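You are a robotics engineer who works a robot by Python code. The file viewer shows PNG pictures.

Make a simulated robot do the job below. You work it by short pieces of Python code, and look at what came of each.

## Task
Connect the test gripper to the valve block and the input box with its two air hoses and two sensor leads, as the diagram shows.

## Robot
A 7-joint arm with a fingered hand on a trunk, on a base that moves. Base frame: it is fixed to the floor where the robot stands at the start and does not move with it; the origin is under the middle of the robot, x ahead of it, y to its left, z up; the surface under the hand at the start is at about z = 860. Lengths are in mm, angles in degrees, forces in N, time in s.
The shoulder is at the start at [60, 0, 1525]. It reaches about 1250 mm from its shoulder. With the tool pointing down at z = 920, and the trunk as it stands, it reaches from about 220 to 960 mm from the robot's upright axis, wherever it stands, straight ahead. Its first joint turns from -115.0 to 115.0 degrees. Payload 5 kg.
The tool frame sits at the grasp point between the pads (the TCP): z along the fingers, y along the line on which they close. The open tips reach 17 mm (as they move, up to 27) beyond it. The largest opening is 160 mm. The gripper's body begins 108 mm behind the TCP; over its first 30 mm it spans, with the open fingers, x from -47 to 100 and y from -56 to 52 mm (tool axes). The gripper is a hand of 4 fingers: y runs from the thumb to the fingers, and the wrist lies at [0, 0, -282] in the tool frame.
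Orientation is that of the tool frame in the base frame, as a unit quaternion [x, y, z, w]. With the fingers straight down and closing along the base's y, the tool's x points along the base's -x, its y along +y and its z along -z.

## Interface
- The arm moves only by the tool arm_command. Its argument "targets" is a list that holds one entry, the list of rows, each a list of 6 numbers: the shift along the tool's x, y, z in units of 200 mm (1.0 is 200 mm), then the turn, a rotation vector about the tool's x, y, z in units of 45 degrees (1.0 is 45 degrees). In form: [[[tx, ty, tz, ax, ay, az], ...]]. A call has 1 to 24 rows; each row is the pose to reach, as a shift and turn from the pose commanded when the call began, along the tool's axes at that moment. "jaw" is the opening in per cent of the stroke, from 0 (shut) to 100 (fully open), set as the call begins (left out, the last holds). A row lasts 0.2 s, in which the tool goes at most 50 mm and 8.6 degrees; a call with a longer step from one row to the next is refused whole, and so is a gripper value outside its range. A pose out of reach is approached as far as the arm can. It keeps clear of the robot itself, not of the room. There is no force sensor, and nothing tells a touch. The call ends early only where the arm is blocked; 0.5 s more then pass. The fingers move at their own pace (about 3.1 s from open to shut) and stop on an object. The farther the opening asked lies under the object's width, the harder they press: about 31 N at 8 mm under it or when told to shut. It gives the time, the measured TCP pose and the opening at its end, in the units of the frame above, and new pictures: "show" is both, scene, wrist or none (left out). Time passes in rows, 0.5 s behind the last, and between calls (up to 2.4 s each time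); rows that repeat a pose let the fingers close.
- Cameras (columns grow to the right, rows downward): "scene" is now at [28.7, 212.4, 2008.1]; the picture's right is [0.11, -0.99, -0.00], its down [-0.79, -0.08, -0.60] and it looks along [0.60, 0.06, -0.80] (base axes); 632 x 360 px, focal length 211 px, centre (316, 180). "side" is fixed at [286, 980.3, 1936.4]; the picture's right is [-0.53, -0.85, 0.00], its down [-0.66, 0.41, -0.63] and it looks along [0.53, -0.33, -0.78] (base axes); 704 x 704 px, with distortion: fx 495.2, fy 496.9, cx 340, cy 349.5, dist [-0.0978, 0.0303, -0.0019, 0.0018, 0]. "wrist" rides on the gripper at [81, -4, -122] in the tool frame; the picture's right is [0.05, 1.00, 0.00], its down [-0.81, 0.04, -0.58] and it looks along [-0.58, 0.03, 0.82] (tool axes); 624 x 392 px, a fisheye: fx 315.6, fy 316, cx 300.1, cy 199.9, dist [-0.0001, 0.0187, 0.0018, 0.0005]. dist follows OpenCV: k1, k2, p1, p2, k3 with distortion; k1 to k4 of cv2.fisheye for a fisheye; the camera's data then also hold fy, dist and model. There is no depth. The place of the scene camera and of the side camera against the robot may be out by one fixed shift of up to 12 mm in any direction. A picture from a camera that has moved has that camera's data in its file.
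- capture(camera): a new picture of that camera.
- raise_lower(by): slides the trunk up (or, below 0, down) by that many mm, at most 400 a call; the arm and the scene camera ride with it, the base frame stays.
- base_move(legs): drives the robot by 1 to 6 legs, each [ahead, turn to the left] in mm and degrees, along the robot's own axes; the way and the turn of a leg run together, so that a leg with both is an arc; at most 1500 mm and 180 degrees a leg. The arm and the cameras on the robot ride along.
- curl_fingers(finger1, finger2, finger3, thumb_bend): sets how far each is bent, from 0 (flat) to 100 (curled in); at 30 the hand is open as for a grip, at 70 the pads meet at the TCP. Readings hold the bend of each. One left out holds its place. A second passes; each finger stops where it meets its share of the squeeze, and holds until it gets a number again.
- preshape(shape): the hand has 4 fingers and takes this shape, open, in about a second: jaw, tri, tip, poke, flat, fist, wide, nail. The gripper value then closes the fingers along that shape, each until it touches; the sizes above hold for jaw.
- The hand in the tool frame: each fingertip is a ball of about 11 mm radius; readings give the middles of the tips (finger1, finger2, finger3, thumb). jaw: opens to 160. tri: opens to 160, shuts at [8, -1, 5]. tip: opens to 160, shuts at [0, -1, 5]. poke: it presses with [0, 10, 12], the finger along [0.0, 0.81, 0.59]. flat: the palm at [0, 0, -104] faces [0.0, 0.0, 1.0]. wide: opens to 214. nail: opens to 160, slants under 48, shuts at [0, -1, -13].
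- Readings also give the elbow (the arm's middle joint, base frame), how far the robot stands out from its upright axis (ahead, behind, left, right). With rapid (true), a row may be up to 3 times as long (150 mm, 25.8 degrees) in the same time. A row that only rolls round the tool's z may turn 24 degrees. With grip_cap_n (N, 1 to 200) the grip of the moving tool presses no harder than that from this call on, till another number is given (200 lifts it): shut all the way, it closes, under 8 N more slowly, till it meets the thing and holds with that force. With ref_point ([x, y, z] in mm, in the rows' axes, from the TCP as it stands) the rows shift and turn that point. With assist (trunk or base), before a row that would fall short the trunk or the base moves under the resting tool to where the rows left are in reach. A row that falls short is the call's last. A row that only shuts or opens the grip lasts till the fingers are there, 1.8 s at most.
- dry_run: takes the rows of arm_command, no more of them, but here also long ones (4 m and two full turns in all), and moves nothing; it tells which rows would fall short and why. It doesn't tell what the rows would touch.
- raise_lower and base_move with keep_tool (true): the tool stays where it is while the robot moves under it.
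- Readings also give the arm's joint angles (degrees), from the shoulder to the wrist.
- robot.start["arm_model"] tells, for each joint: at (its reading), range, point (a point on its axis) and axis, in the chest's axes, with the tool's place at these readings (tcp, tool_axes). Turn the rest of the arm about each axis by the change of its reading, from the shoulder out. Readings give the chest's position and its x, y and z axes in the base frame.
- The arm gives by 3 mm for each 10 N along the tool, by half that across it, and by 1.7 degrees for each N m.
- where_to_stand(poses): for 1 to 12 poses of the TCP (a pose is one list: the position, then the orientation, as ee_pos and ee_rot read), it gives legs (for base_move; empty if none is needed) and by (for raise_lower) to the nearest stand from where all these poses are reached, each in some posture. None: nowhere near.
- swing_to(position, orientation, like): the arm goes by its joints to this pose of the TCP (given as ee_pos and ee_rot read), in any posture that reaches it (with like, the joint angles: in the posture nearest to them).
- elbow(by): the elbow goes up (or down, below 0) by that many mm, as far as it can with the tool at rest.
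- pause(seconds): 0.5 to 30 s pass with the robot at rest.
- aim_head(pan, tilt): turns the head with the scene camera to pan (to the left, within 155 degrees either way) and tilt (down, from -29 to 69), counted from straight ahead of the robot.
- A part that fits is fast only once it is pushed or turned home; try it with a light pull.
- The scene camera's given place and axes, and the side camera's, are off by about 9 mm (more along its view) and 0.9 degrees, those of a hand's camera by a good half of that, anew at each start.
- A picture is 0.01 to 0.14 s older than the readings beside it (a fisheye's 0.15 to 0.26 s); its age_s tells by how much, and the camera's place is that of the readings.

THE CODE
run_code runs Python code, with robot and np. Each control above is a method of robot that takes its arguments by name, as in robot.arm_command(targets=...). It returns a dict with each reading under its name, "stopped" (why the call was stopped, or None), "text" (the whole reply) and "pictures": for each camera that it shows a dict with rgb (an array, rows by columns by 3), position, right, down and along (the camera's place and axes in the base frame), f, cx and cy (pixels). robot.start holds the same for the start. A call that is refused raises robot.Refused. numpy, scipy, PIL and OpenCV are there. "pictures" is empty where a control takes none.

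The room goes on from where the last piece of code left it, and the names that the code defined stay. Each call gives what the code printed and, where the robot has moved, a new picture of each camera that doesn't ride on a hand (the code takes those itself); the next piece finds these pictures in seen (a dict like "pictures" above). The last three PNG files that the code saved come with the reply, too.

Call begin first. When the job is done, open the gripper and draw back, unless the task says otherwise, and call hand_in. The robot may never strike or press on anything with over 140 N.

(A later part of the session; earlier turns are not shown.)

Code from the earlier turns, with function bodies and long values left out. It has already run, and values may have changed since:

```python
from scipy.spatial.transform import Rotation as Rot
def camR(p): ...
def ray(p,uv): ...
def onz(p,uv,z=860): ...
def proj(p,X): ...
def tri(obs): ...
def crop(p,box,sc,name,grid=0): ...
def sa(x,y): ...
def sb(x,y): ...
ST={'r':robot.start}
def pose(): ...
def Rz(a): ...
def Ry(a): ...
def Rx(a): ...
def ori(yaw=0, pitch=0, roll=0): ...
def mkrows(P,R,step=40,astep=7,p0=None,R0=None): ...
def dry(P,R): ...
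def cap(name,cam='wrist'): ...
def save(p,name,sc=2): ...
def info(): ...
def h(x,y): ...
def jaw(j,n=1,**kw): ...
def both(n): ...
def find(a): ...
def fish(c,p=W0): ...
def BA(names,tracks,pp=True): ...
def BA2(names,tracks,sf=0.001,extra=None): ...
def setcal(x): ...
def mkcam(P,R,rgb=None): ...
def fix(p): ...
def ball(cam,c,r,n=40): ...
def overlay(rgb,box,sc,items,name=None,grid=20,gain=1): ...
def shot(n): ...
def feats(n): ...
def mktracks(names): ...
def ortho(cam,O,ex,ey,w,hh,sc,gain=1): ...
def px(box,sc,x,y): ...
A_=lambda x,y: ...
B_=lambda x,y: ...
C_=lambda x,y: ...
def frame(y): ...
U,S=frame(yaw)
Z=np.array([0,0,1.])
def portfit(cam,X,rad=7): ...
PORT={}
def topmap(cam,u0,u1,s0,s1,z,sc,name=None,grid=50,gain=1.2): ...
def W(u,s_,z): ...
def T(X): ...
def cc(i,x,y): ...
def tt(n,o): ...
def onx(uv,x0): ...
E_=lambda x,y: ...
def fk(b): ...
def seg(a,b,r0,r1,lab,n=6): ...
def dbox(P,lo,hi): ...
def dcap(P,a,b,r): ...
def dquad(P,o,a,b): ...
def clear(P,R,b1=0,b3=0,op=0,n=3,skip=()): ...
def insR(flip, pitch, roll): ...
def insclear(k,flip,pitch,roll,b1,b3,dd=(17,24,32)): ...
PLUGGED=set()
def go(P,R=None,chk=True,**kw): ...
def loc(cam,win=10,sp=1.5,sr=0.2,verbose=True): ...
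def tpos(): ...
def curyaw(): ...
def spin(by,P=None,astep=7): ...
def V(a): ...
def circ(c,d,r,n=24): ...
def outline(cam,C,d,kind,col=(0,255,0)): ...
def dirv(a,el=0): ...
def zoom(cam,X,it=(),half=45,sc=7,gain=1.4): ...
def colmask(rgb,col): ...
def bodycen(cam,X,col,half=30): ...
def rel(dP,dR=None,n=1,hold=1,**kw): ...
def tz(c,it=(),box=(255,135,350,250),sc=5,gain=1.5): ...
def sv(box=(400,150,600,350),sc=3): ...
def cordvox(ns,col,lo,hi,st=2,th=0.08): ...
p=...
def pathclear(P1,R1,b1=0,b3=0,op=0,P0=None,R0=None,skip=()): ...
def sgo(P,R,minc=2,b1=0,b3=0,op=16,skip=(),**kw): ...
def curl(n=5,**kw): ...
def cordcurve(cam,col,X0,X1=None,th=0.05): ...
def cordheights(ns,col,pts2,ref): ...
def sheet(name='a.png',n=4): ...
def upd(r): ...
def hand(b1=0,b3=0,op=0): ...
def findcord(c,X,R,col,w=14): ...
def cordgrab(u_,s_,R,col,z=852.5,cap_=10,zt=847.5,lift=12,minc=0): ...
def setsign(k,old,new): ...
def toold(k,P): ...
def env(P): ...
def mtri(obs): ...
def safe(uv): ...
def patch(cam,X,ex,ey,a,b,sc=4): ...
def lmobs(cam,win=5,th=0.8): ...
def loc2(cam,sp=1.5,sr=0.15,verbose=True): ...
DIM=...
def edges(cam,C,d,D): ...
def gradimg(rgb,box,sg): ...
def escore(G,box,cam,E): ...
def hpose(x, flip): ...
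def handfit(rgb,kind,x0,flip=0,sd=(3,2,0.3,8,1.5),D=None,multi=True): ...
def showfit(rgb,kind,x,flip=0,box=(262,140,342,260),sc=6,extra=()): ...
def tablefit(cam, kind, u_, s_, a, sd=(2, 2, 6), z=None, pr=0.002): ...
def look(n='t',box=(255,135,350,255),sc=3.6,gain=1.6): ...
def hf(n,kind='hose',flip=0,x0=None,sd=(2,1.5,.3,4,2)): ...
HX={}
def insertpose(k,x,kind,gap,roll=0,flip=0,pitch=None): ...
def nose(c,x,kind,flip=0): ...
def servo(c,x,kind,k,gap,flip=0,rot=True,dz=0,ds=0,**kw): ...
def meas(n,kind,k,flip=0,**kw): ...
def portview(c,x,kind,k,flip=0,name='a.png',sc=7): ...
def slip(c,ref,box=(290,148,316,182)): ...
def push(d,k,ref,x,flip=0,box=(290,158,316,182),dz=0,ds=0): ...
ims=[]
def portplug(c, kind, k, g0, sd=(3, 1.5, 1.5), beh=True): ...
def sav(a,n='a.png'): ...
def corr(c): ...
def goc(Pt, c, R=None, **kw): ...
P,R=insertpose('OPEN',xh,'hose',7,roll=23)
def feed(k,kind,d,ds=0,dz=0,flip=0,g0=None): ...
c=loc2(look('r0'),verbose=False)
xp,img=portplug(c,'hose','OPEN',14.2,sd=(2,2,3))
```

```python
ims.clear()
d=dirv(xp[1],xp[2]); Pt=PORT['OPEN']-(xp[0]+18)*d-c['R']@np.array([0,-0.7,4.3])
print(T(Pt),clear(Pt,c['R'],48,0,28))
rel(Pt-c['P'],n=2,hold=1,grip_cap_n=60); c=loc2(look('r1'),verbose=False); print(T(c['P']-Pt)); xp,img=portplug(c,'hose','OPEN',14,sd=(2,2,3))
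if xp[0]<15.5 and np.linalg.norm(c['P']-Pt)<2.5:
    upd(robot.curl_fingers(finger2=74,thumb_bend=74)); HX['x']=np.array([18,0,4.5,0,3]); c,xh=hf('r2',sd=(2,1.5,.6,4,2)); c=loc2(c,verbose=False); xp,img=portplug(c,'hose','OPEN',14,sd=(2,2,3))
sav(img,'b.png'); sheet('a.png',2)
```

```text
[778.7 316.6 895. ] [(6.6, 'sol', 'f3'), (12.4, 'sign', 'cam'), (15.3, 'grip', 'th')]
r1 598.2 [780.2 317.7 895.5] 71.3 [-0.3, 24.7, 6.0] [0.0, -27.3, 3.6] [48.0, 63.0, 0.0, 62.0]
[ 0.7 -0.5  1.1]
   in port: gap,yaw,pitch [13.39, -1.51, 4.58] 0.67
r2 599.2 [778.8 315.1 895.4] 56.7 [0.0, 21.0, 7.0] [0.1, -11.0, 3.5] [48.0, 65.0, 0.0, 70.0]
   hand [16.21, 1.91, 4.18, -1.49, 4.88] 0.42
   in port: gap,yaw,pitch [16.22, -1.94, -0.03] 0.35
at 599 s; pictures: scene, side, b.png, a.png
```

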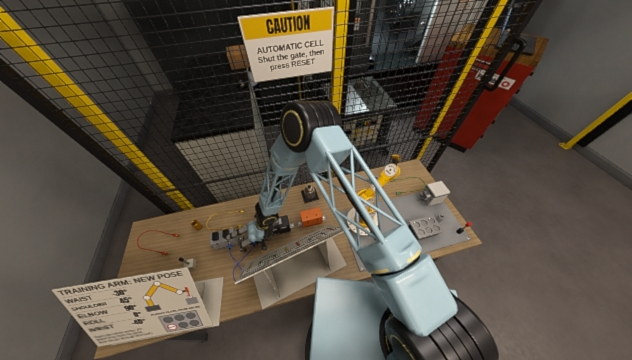

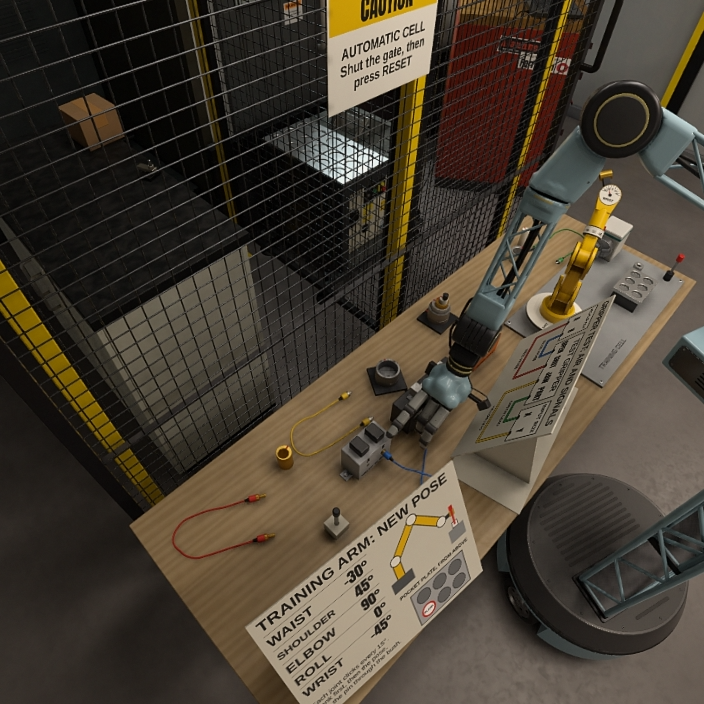

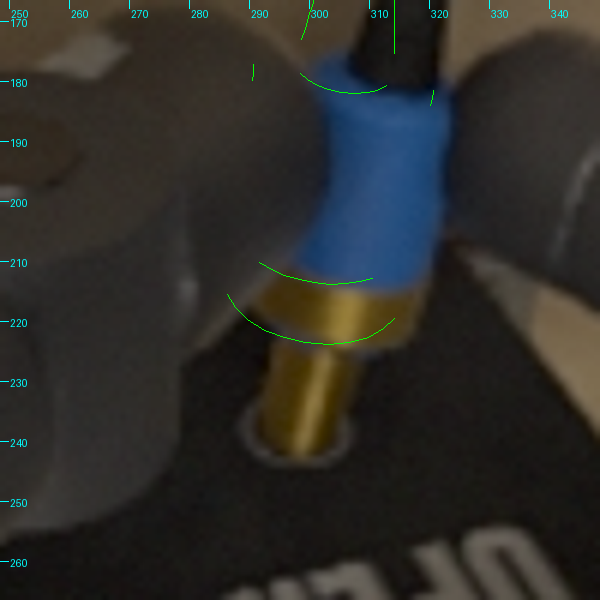

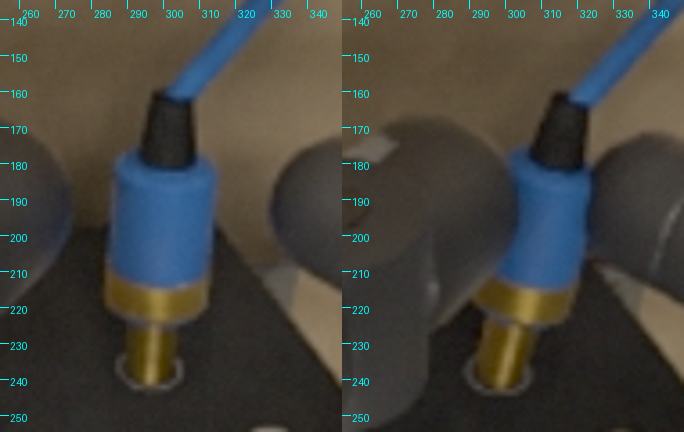

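```python
ims.clear()
upd(robot.pause(seconds=0.5))
HX['x']=np.array([17,6.5,5,-9,3]); c,xh=meas('r2','hose','OPEN',sd=(2,2,1,5,3)); portview(c,xh,'hose','OPEN');
```

```text
r2 599.7 [778.7 315.1 895.4] 56.7 [0.0, 21.0, 7.0] [0.1, -11.0, 3.5] [48.0, 65.0, 0.0, 70.0]
   hand [17.06, 6.18, 4.95, -10.06, 5.11] 0.6
loc2 dP [ 0.6  0.2 -0.6] sd [0.31, 0.24, 0.3] dR [0.11, 0.02, -0.07] OPEN_lab:0.2 PART:0.2
   tip-port [2.08, -0.39, 0.97] dir [-10.    1.9]
at 600 s; pictures: scene, side, a.png
```

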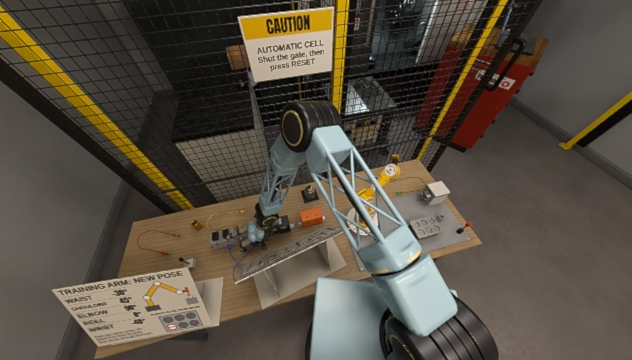

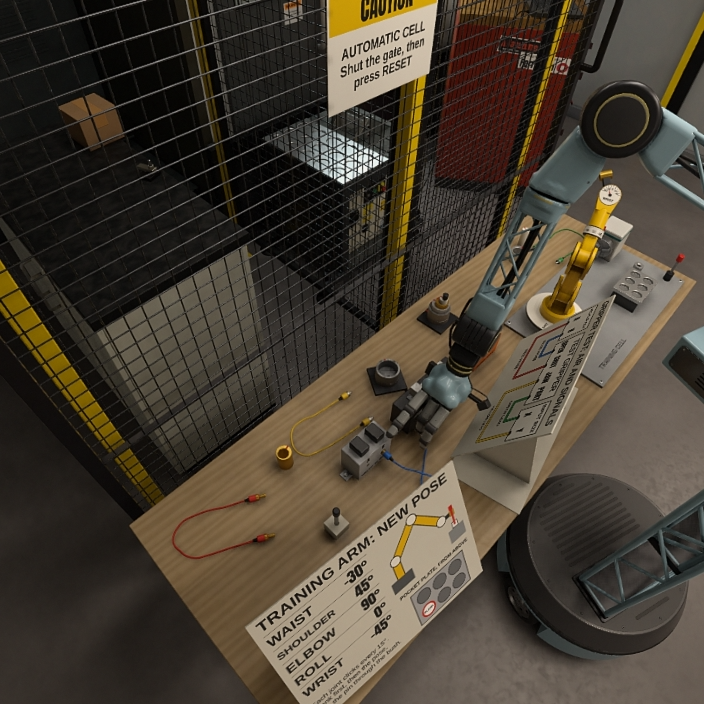

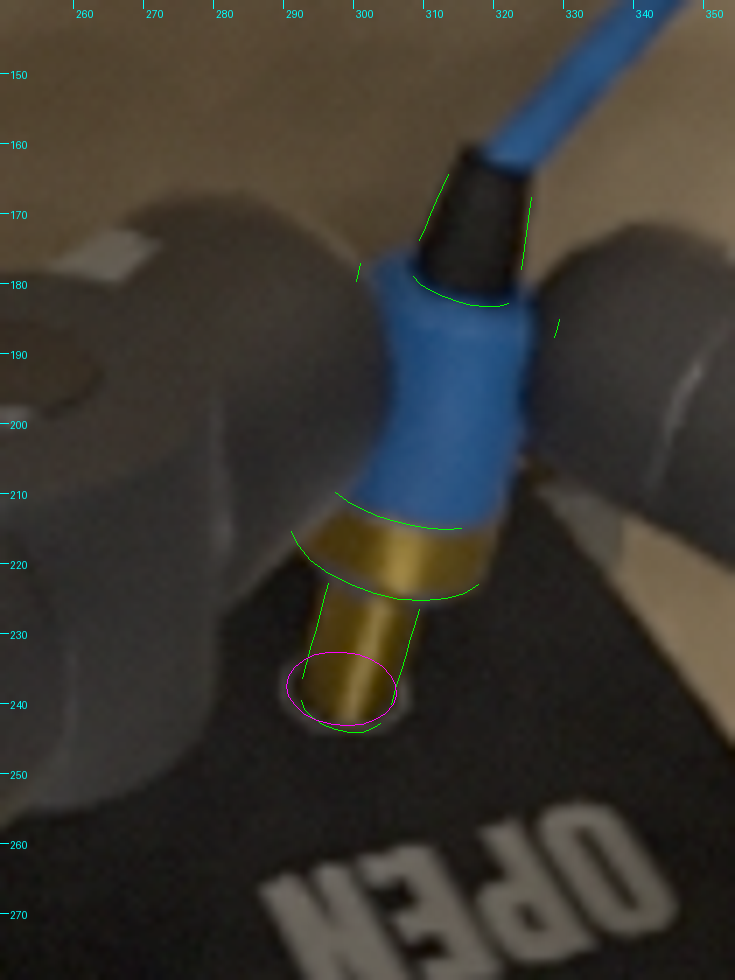

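```python
ims.clear()
def pinchoff(c,x,k): return T(c['P']+c['R']@np.array([0,x[1],x[2]])-PORT[k])
print(pinchoff(c,xh,'OPEN'))
rel(-3*S+0.8*U,n=2); HX['x']=xh+[0,0,0,4.5,-1]; c,xh=meas('r2','hose','OPEN',sd=(2,2,.6,4,3)); o=pinchoff(c,xh,'OPEN'); print(o)
rel(-o[1]*S-0.5*o[2]*Z+0.8*U,n=2); HX['x']=xh+[0,0,0,4,-1]; c,xh=meas('r2','hose','OPEN',sd=(2,2,.6,4,3)); o=pinchoff(c,xh,'OPEN'); print(o)
portview(c,xh,'hose','OPEN');
```

```text
[-31.4   5.5  -0.1]
r2 600.6 [779.  313.3 895.3] 55.9 [0.0, 21.0, 7.0] [-0.3, -10.0, 2.5] [48.0, 64.0, 0.0, 70.0]
   hand [17.2, 6.96, 5.14, -9.05, 6.6] 0.59
loc2 dP [-0.   0.1 -0.7] sd [0.31, 0.24, 0.3] dR [0.14, 0.02, -0.11] OPEN_lab:0.2 PART:0.2
   tip-port [1.84, -1.31, 1.96] dir [-9.5  3.6]
[-31.8   4.3  -0.2]
r2 601.3 [779.2 310.2 895.6] 54.5 [0.0, 22.9, 7.9] [0.3, -7.6, 2.4] [48.0, 64.0, 0.0, 70.0]
   hand [17.14, 7.73, 5.3, -7.02, 5.57] 0.6
loc2 dP [-0.1  1.  -1. ] sd [0.28, 0.22, 0.26] dR [0.0, 0.0, 0.02] OPEN_lab:0.0 PART_lab:0.0
   tip-port [2.12, -1.22, 2.09] dir [-6.9  3.4]
[-31.7   2.9   0.1]
at 601 s; pictures: scene, side, a.png
```

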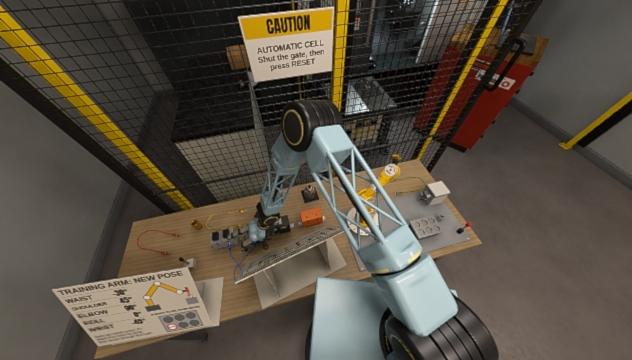

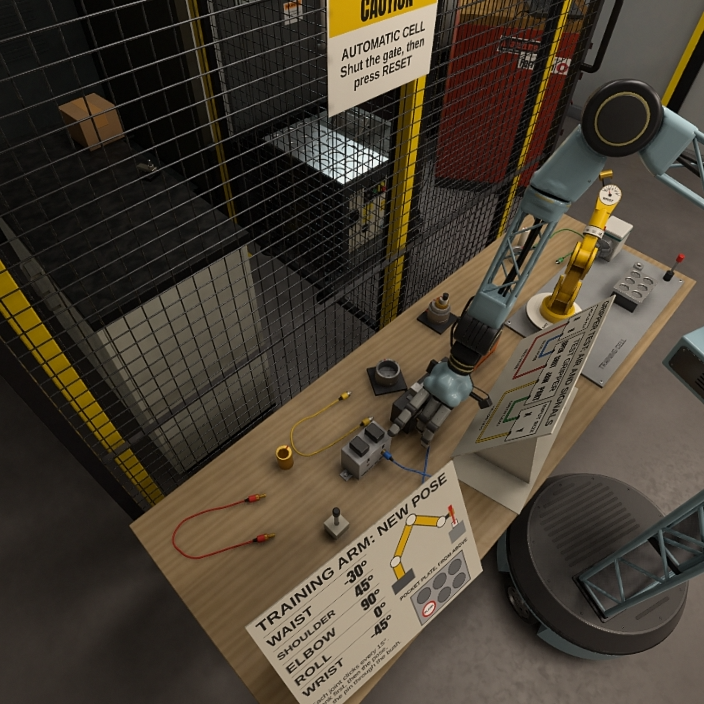

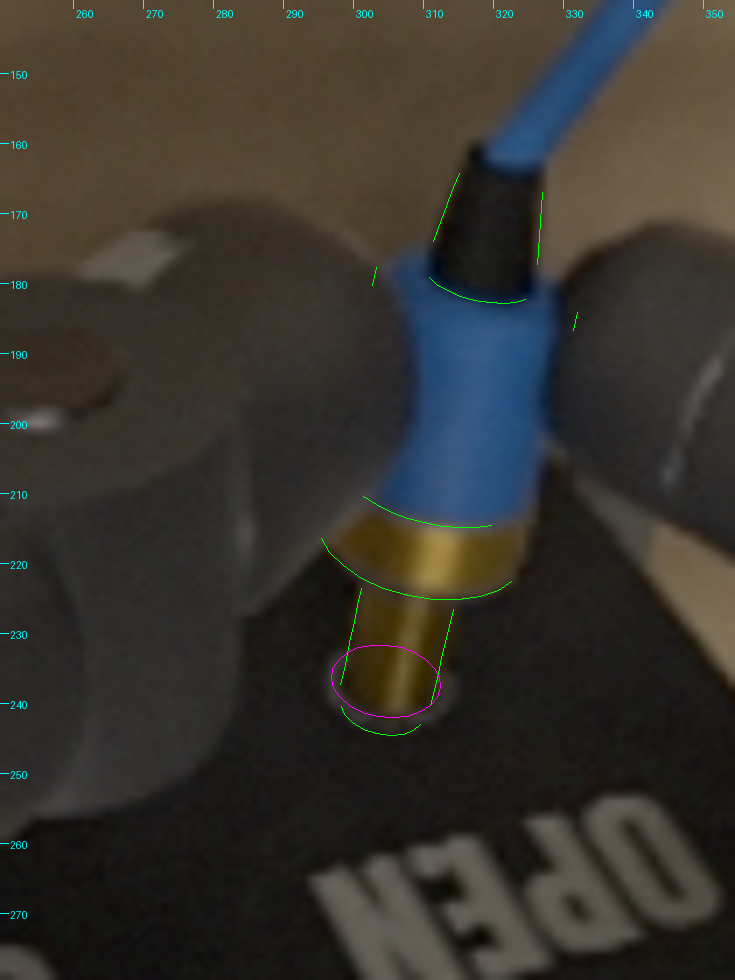

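```python
ims.clear()
def turnabout(c,X,dR,dP=np.zeros(3),n=2):
    arm=c['P']-X; return rel(Rot.from_rotvec(dR,degrees=True).apply(arm)-arm+dP,dR,n=n)
arm=c['P']-PORT['OPEN']; print(clear(PORT['OPEN']+Rz(6)@arm,Rz(6)@c['R'],48,0,10))
turnabout(c,PORT['OPEN'],6*Z,1.5*S-0.5*U,n=3); c,xh=meas('r2','hose','OPEN',sd=(2,2,.6,4,3)); o=pinchoff(c,xh,'OPEN'); print(o)
xp,img=portplug(c,'hose','OPEN',14.5,sd=(2,4,3)); sav(img,'b.png'); portview(c,xh,'hose','OPEN');
```

```text
[(6.5, 'grip', 'th'), (15.7, 'jaws', 'palm'), (16.1, 'sign', 'cam')]
r2 602.6 [781.5 307.  895.3] 54.5 [0.0, 22.9, 7.9] [0.3, -7.6, 2.4] [48.0, 64.0, 0.0, 70.0]
   hand [17.01, 8.52, 5.37, -6.73, 3.95] 0.6
loc2 dP [-0.7  0.5 -1. ] sd [0.26, 0.23, 0.27] dR [0.08, 0.01, -0.07] OPEN_lab:0.1 PART:0.1
   tip-port [2.95, -0.37, 1.3] dir [-0.4  2.2]
[-31.   -0.1  -0. ]
   in port: gap,yaw,pitch [13.03, -1.39, 2.87] 0.62
at 603 s; pictures: scene, side, b.png, a.png
```

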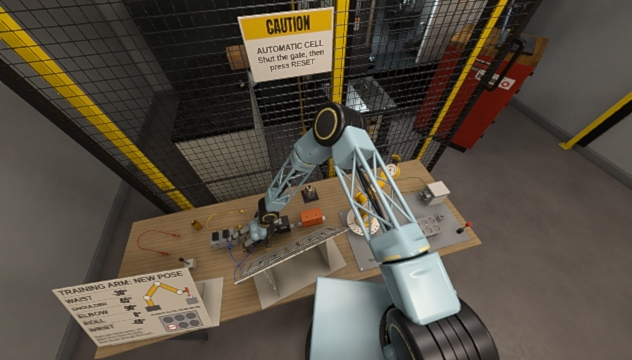

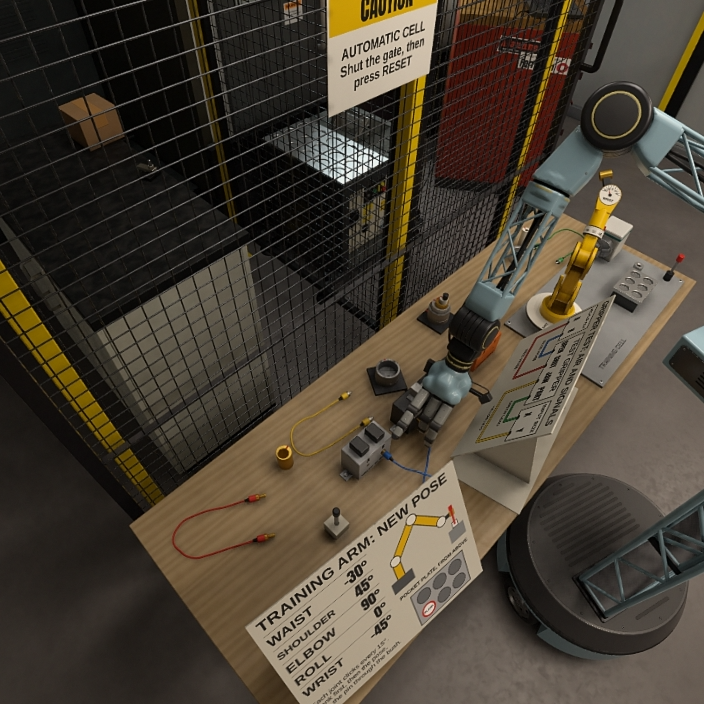

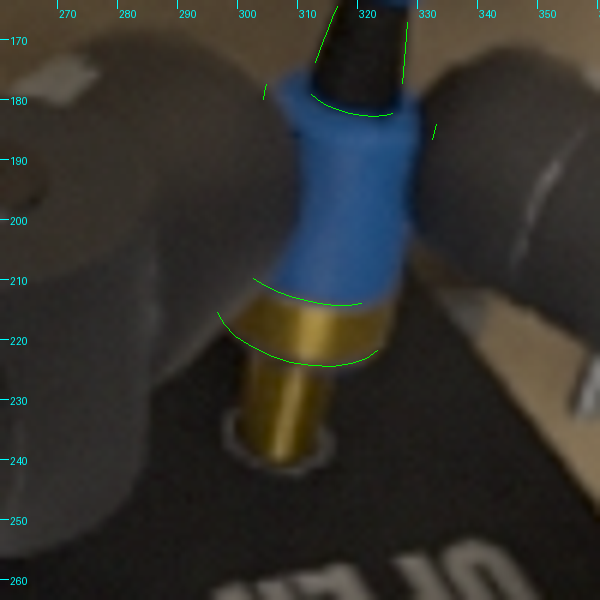

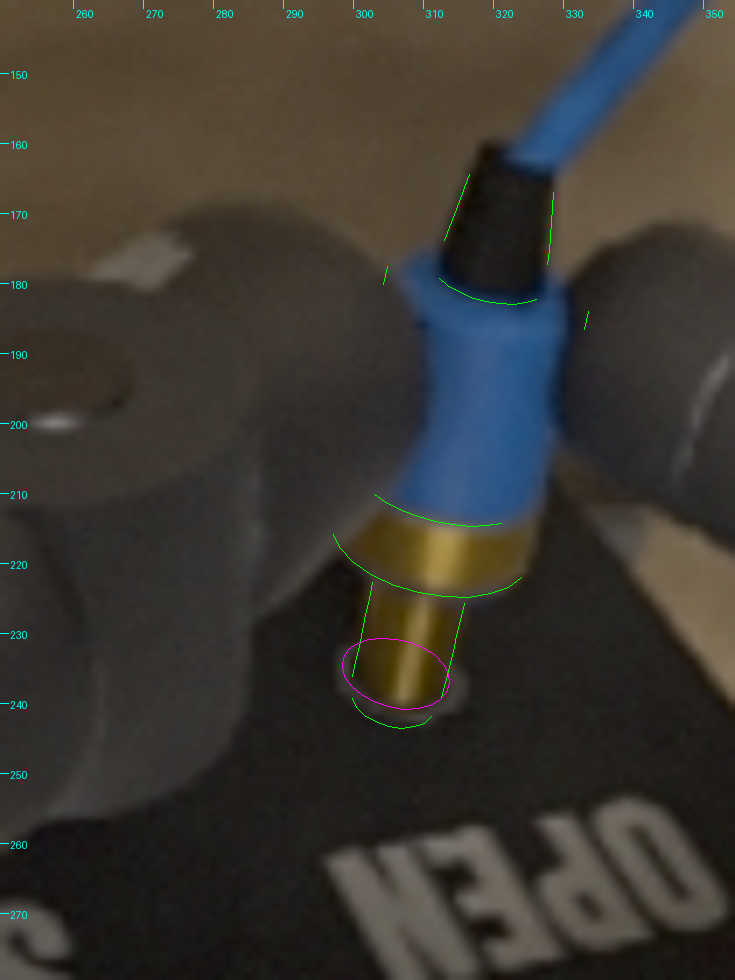

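```python
ims.clear()
def feed(k,kind,d,ds=0,dz=0,flip=0,sd=(2,1.5,.5,3,2)):
    rel(d*U+ds*S+dz*Z,n=2); c,xh=hf('m',kind,flip,sd=sd); c=loc2(c,verbose=False); tp,dw=nose(c,xh,kind,flip)
    g=-(tp-PORT[k])@U+DIM[kind]['ln']; xp,img=portplug(c,kind,k,g); print('   tip-port',T(tp-PORT[k]).round(2).tolist(),'dir',np.degrees(T(dw)[1:]).round(1),'TCP',T(c['P']),'pinch',pinchoff(c,xh,k))
    return c,xh,xp
c,xh,xp=feed('OPEN','hose',3,dz=0.6,ds=-0.2)
if xh[0]>15.5: c,xh,xp=feed('OPEN','hose',3)
if xh[0]>15.5: c,xh,xp=feed('OPEN','hose',3)
sheet('a.png',3)
```

```text
m 603.3 [782.8 307.5 894.9] 54.5 [0.0, 22.9, 7.9] [0.3, -7.6, 2.4] [48.0, 63.0, 0.0, 70.0]
   hand [16.56, 8.47, 5.55, -6.92, 0.97] 0.57
loc2: few 1
   in port: gap,yaw,pitch [11.51, -0.97, 1.18] 0.62
   tip-port [4.49, 0.45, -0.13] dir [ 0.8 -0.7] TCP [782.8 307.5 894.9] pinch [-29.   -0.    0.3]
m 604.2 [785.9 306.5 895.6] 54.5 [0.0, 22.9, 7.9] [0.3, -7.6, 2.4] [48.0, 63.0, 0.0, 70.0]
   hand [16.65, 8.52, 5.41, -6.76, 2.72] 0.52
   in port: gap,yaw,pitch [9.7, -0.26, 0.73] 0.61
   tip-port [6.73, -0.31, 1.1] dir [0.1 0.9] TCP [784.9 307.2 895. ] pinch [-26.9  -0.4   0.6]
m 604.8 [787.3 306.  896.1] 54.2 [0.0, 22.9, 7.9] [0.3, -7.6, 2.4] [48.0, 63.0, 0.0, 70.0]
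   hand [16.46, 8.73, 5.44, -5.85, 1.94] 0.51
   in port: gap,yaw,pitch [7.98, -0.67, 0.88] 0.61
   tip-port [7.88, 0.41, 1.51] dir [1.4 0.5] TCP [786.4 306.9 895.5] pinch [-25.5  -0.4   1.2]
at 605 s; pictures: scene, side, a.png
```

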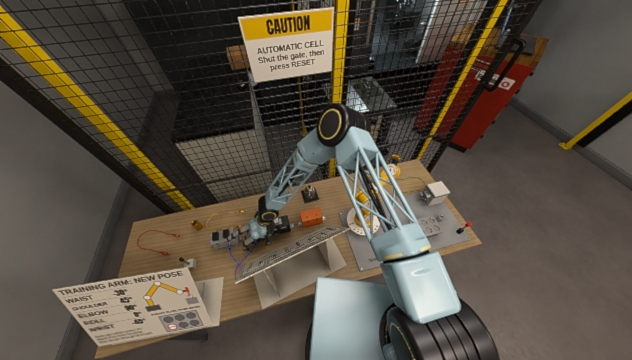

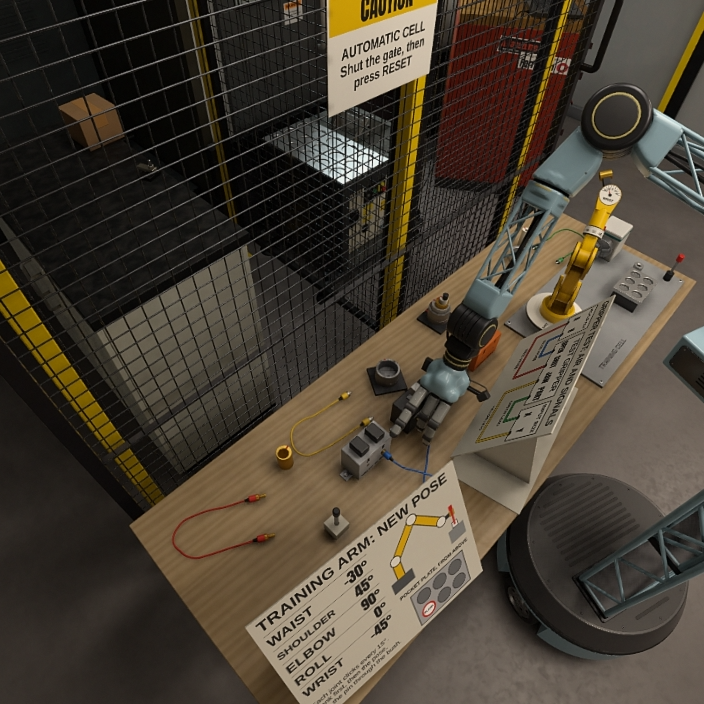

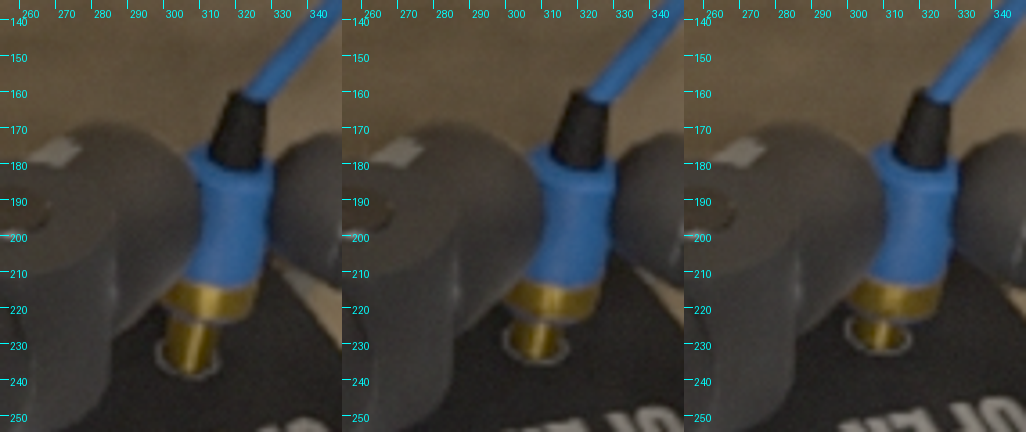

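```python
ims.clear()
rel(-3.5*U,n=1); upd(robot.curl_fingers(finger2=61,thumb_bend=62)); look('r')
p,R=pose(); sgo(p-R[:,2]*40-3*U,R,b1=48,b3=0,op=28,minc=1)
print(pathclear(W(785,330,1020),insR(0,0,15),48,0,28))
sgo(W(785,330,1020),insR(0,0,15),b1=48,b3=0,op=28,minc=4); print(clear(*pose(),0,0,160))
upd(robot.preshape(shape='tip')); jaw(15,1,grip_cap_n=30); print(ST['r']['bend'],ST['r']['width'])
R=insR(0,0,25); Pt=PORT['OPEN']-(8+17.5)*U-R@np.array([0,-1,5.1]); print(clear(Pt,R,0,0,24),clear(Pt+9*U,R,0,0,12))
sgo(Pt-35*R[:,2],R,op=24,minc=4,hold=1); c=loc2(look('r')); xp,img=portplug(c,'hose','OPEN',8); sheet('a.png',2); sav(img,'b.png')
```

```text
r 606.8 [787.2 307.4 895.3] 76.5 [0.1, 26.7, 8.8] [-0.1, -31.4, 6.9] [48.0, 61.0, 0.0, 63.0]
Traceback (most recent call last):
  File "code108", line 3, in <module>
    p,R=pose(); sgo(p-R[:,2]*40-3*U,R,b1=48,b3=0,op=28,minc=1)
                ~~~^^^^^^^^^^^^^^^^^^^^^^^^^^^^^^^^^^^^^^^^^^^
  File "code32", line 8, in sgo
    if c[0]<minc: raise RuntimeError('clearance %s'%(c,))
                  ^^^^^^^^^^^^^^^^^^^^^^^^^^^^^^^^^^^^^^^
RuntimeError: clearance (-0.7, 'grip', 'th', np.float64(0.0))
at 607 s; pictures: scene, side
```

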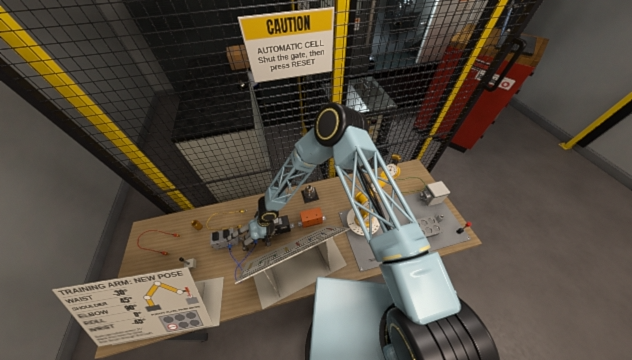

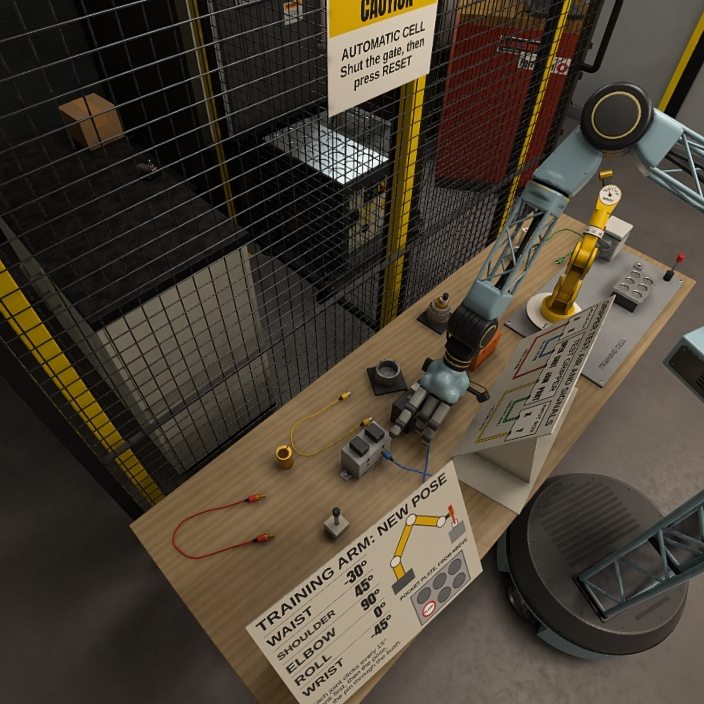

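```python
ims.clear()
p,R=pose(); rel(-5*U+4*R[:,1],n=1)
p,R=pose(); sgo(p-R[:,2]*40,R,b1=48,b3=0,op=30,minc=1)
print(pathclear(W(785,330,1020),insR(0,0,15),48,0,28))
sgo(W(785,330,1020),insR(0,0,15),b1=48,b3=0,op=28,minc=4); print(clear(*pose(),0,0,160))
upd(robot.preshape(shape='tip')); jaw(15,1,grip_cap_n=30); print(ST['r']['bend'],ST['r']['width'])
R=insR(0,0,25); Pt=PORT['OPEN']-(8+17.5)*U-R@np.array([0,-1,5.1]); print(clear(Pt,R,0,0,24),clear(Pt+9*U,R,0,0,12))
sgo(Pt-35*R[:,2],R,op=24,minc=4,hold=1); c=loc2(look('r')); xp,img=portplug(c,'hose','OPEN',8); sheet('a.png',2); sav(img,'b.png')
```

```text
(9.9, 'grip', 'th', np.float64(0.0))
[(37.6, 'jaws', 'th'), (50.7, 'rail', 'th'), (51.7, 'grip', 'th')]
[6.0, 69.0, 3.0, 64.0] 21.6
[(4.5, 'sol', 'f3'), (10.4, 'grip', 'th'), (16.0, 'jaws', 'palm')] [(1.5, 'grip', 'th'), (3.7, 'sol', 'f3'), (14.5, 'jaws', 'palm')]
r 615.1 [785.1 300.2 929.3] 24.0 [-0.3, 22.5, 5.5] [0.4, -24.2, 4.8] [1.0, 64.0, 1.0, 64.0]
loc2 dP [-0.7  1.8  0.2] sd [0.17, 0.17, 0.2] dR [-0.01, 0.04, -0.02] A:0.3 A_lab:0.3 B_lab:0.9 OPEN_lab:0.1 PART:0.4 PART_lab:0.2 tg2:0.1 sol2:0.1
   in port: gap,yaw,pitch [7.26, -2.93, -0.86] 0.66
at 615 s; pictures: scene, side, a.png, b.png
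```

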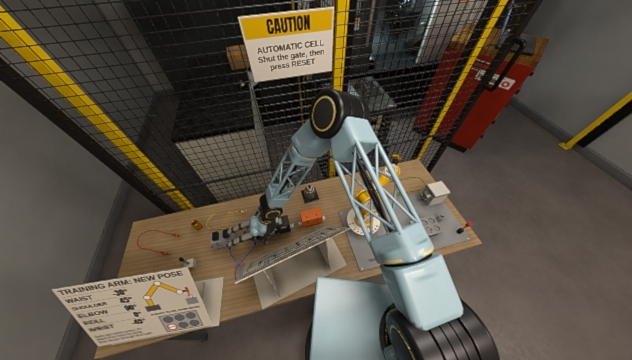

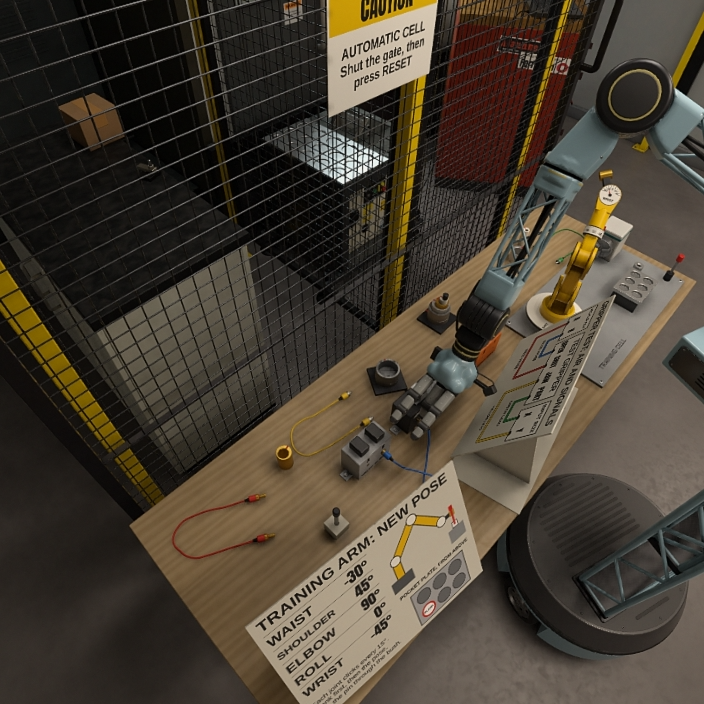

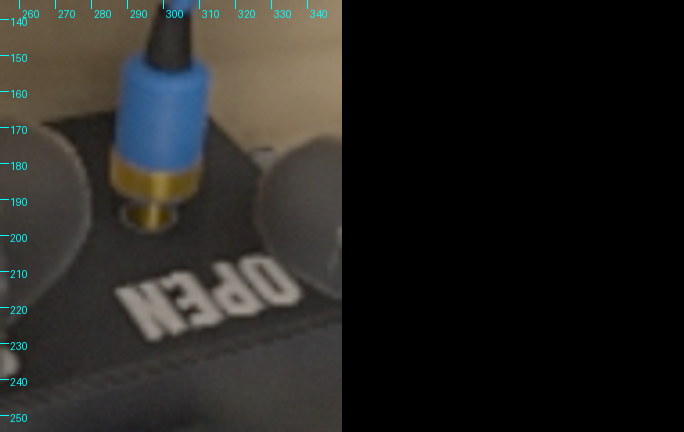

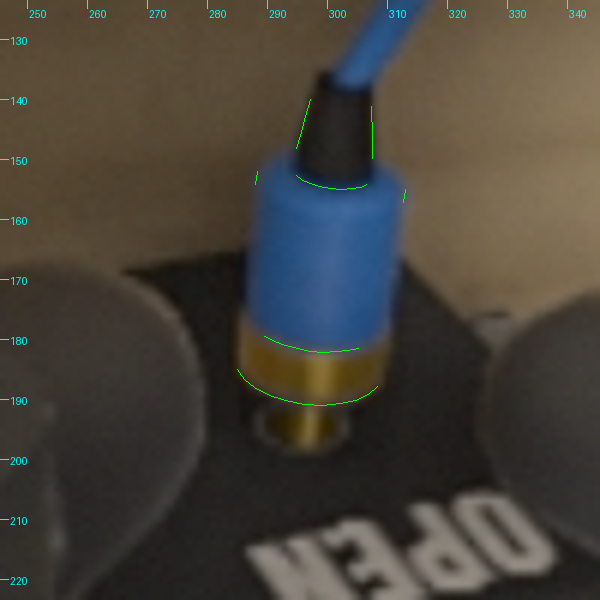

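```python
ims.clear()
def regrip(k,kind,xp,R,back=19,zt=5.1,capn=30):
    d=dirv(xp[1]*.5,xp[2]*.5); Pt=PORT[k]-(xp[0]+back)*d-R@np.array([0,-1,zt])
    go(Pt,R,step=10,hold=1); c=loc2(look('g'),verbose=False); e=Pt-c['P']; print('   err',T(e))
    if np.linalg.norm(e)>0.9: rel(e,n=1); c=loc2(look('g'),verbose=False); print('   err',T(Pt-c['P']))
    jaw(0,1,grip_cap_n=capn); upd(robot.curl_fingers(finger1=0,finger3=0)); c=loc2(look('g'),verbose=False); xp,img=portplug(c,kind,k,xp[0]); return c,xp
def pushhome(k,kind,c,xp,step=3,maxdef=8.5,n=8):
    u0=T(c['P'])[0]; tot=0; img=None
    for i in range(n):
        rel(step*U,n=2); tot+=step; c=loc2(look('h'),verbose=False); mv=T(c['P'])[0]-u0
        g0=xp[0]; xp,img=portplug(c,kind,k,max(xp[0]-step*.6,0.5)); print('   cmd',tot,'moved',round(mv,1))
        if tot-mv>maxdef-1.5: break
    return c,xp,tot-mv,img
R=insR(0,0,26); c,xp=regrip('OPEN','hose',xp,R)
c,xp,df,img=pushhome('OPEN','hose',c,xp); sheet('a.png',4); sav(img,'b.png')
```

```text
g 617.2 [785.3 317.5 899.4] 24.0 [-0.3, 22.5, 5.5] [0.4, -24.2, 4.8] [1.0, 64.0, 1.0, 64.0]
   err [-0.4 -1.  -0.7]
g 617.7 [785.2 316.3 899.5] 24.0 [-0.3, 22.5, 5.5] [0.4, -24.2, 4.8] [1.0, 64.0, 1.0, 64.0]
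   err [-0.3 -0.4 -0.4]
g 620.1 [785.2 316.2 899.2] 133.5 [0.3, 12.5, 4.8] [-0.4, -18.3, 3.7] [0.0, 69.0, 0.0, 66.0]
   in port: gap,yaw,pitch [7.06, -2.11, -1.64] 0.62
h 620.8 [786.5 315.5 897.3] 135.7 [0.3, 12.5, 4.8] [-0.4, -18.3, 3.7] [0.0, 69.0, 0.0, 66.0]
   in port: gap,yaw,pitch [7.19, -1.44, -0.46] 0.64
   cmd 3 moved 0.3
h 621.6 [787.3 316.2 897.9] 135.7 [0.3, 12.5, 4.8] [-0.4, -18.3, 3.7] [0.0, 69.0, 0.0, 66.0]
   in port: gap,yaw,pitch [5.96, -1.83, -0.97] 0.62
   cmd 6 moved 1.8
h 622.5 [789.5 316.  897.7] 135.8 [0.3, 12.5, 4.8] [-0.4, -18.3, 3.7] [0.0, 69.0, 0.0, 66.0]
   in port: gap,yaw,pitch [4.07, -1.82, -1.07] 0.61
   cmd 9 moved 3.7
h 623.2 [791.7 315.4 898. ] 135.7 [0.3, 12.5, 4.8] [-0.4, -18.3, 3.7] [0.0, 69.0, 0.0, 66.0]
   in port: gap,yaw,pitch [1.87, -1.89, -1.31] 0.62
   cmd 12 moved 5.7
h 623.9 [792.8 315.4 897.2] 135.8 [0.3, 12.5, 4.8] [-0.4, -18.3, 3.7] [0.0, 69.0, 0.0, 66.0]
   in port: gap,yaw,pitch [0.59, -1.22, -0.51] 0.62
   cmd 15 moved 7.6
at 624 s; pictures: scene, side, a.png, b.png
```

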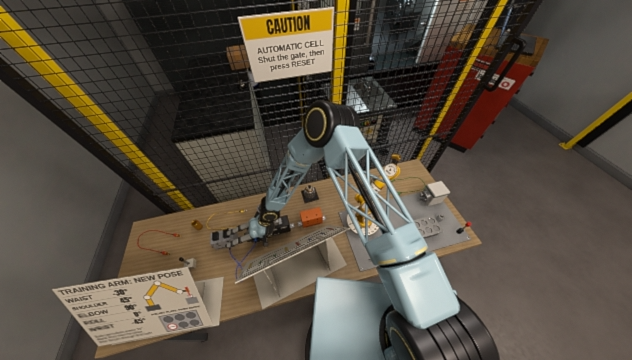

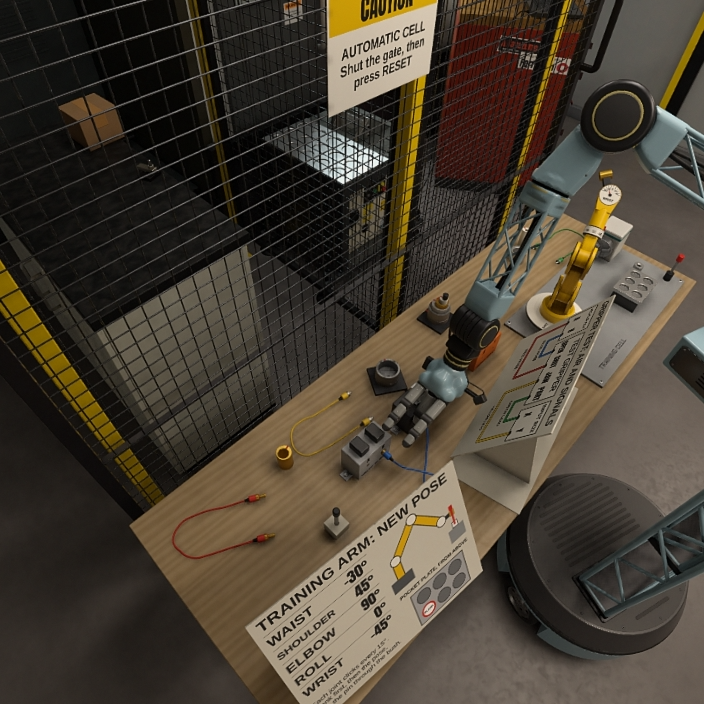

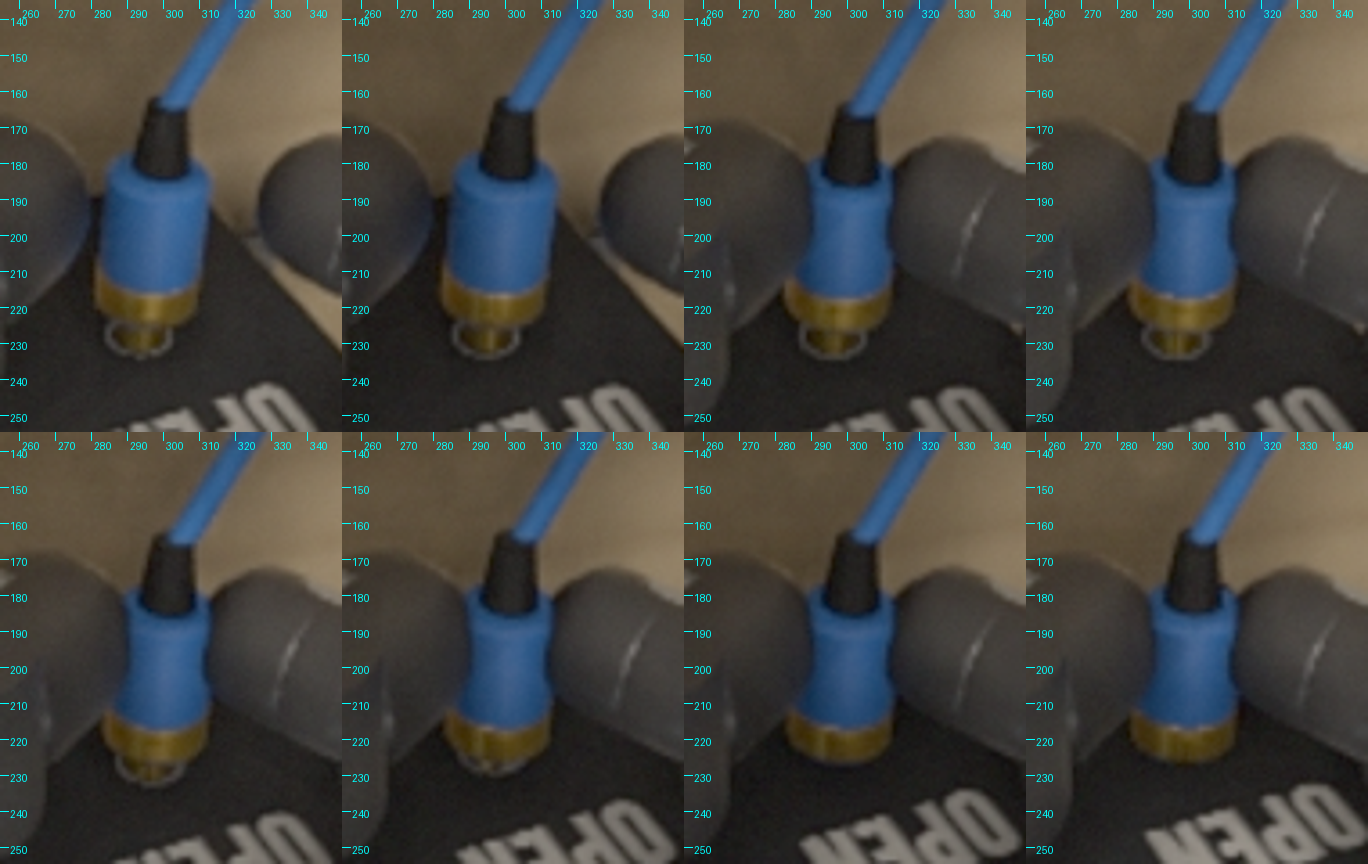

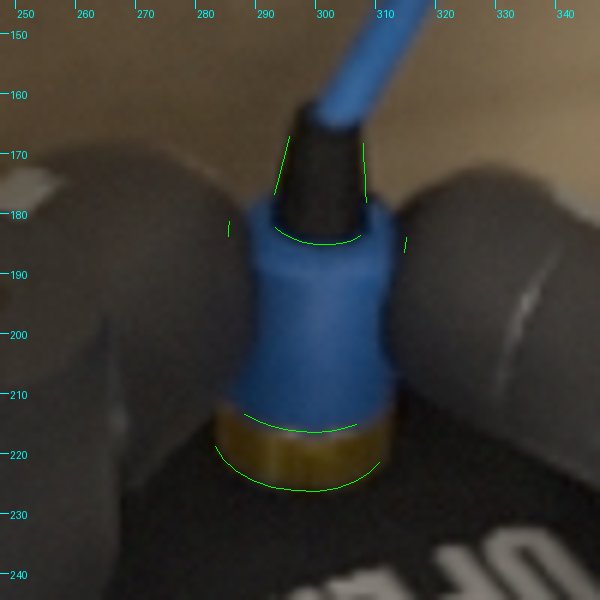

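```python
ims.clear()
def finish(k,kind,df,extra=2,pull=3,op=15):
    rel(extra*U,n=1); c=loc2(look('h'),verbose=False); xp,img=portplug(c,kind,k,0.6)
    rel(-(df+extra+pull)*U,n=5); c=loc2(look('h'),verbose=False); print('   pulled:'); xp,img=portplug(c,kind,k,0.6)
    rel((pull+6)*U,n=4); rel(-6*U,n=2); jaw(op,1); c=loc2(look('h'),verbose=False); print('   released:'); xp,img=portplug(c,kind,k,0.6); return c,xp,img
c,xp,img=finish('OPEN','hose',df); PLUGGED.add('OPEN')
p,R=pose(); go(p-R[:,2]*40-3*U,R); c=loc2(look('h')); xp,img=portplug(c,'hose','OPEN',0.6); sheet('a.png',4); save(c,'b.png',2)
```

```text
h 624.4 [793.  315.3 897.3] 135.8 [0.3, 12.5, 4.8] [-0.4, -18.3, 3.7] [0.0, 69.0, 0.0, 66.0]
   in port: gap,yaw,pitch [0.53, -1.31, -0.55] 0.62
h 625.7 [792.3 315.  898.2] 135.7 [0.3, 12.5, 4.8] [-0.4, -18.3, 3.7] [0.0, 69.0, 0.0, 66.0]
   pulled:
   in port: gap,yaw,pitch [0.27, -1.2, -0.71] 0.61
h 629.0 [792.4 316.8 899. ] 25.6 [0.0, 22.2, 5.5] [0.2, -24.8, 4.0] [0.0, 65.0, 1.0, 63.0]
   released:
   in port: gap,yaw,pitch [0.35, -1.64, -0.86] 0.66
h 629.9 [788.3 299.1 934.1] 22.4 [0.6, 21.6, 6.9] [0.2, -24.8, 4.0] [0.0, 64.0, 1.0, 64.0]
loc2 dP [ 1.6  0.5 -1.4] sd [0.19, 0.17, 0.22] dR [-0.04, 0.0, -0.2] A:0.3 A_lab:0.4 B_lab:0.8 OPEN_lab:0.2 PART_lab:0.1 tg2:0.1 sol2:0.2
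   in port: gap,yaw,pitch [0.13, -1.5, -0.4] 0.66
at 630 s; pictures: scene, side, a.png, b.png
```

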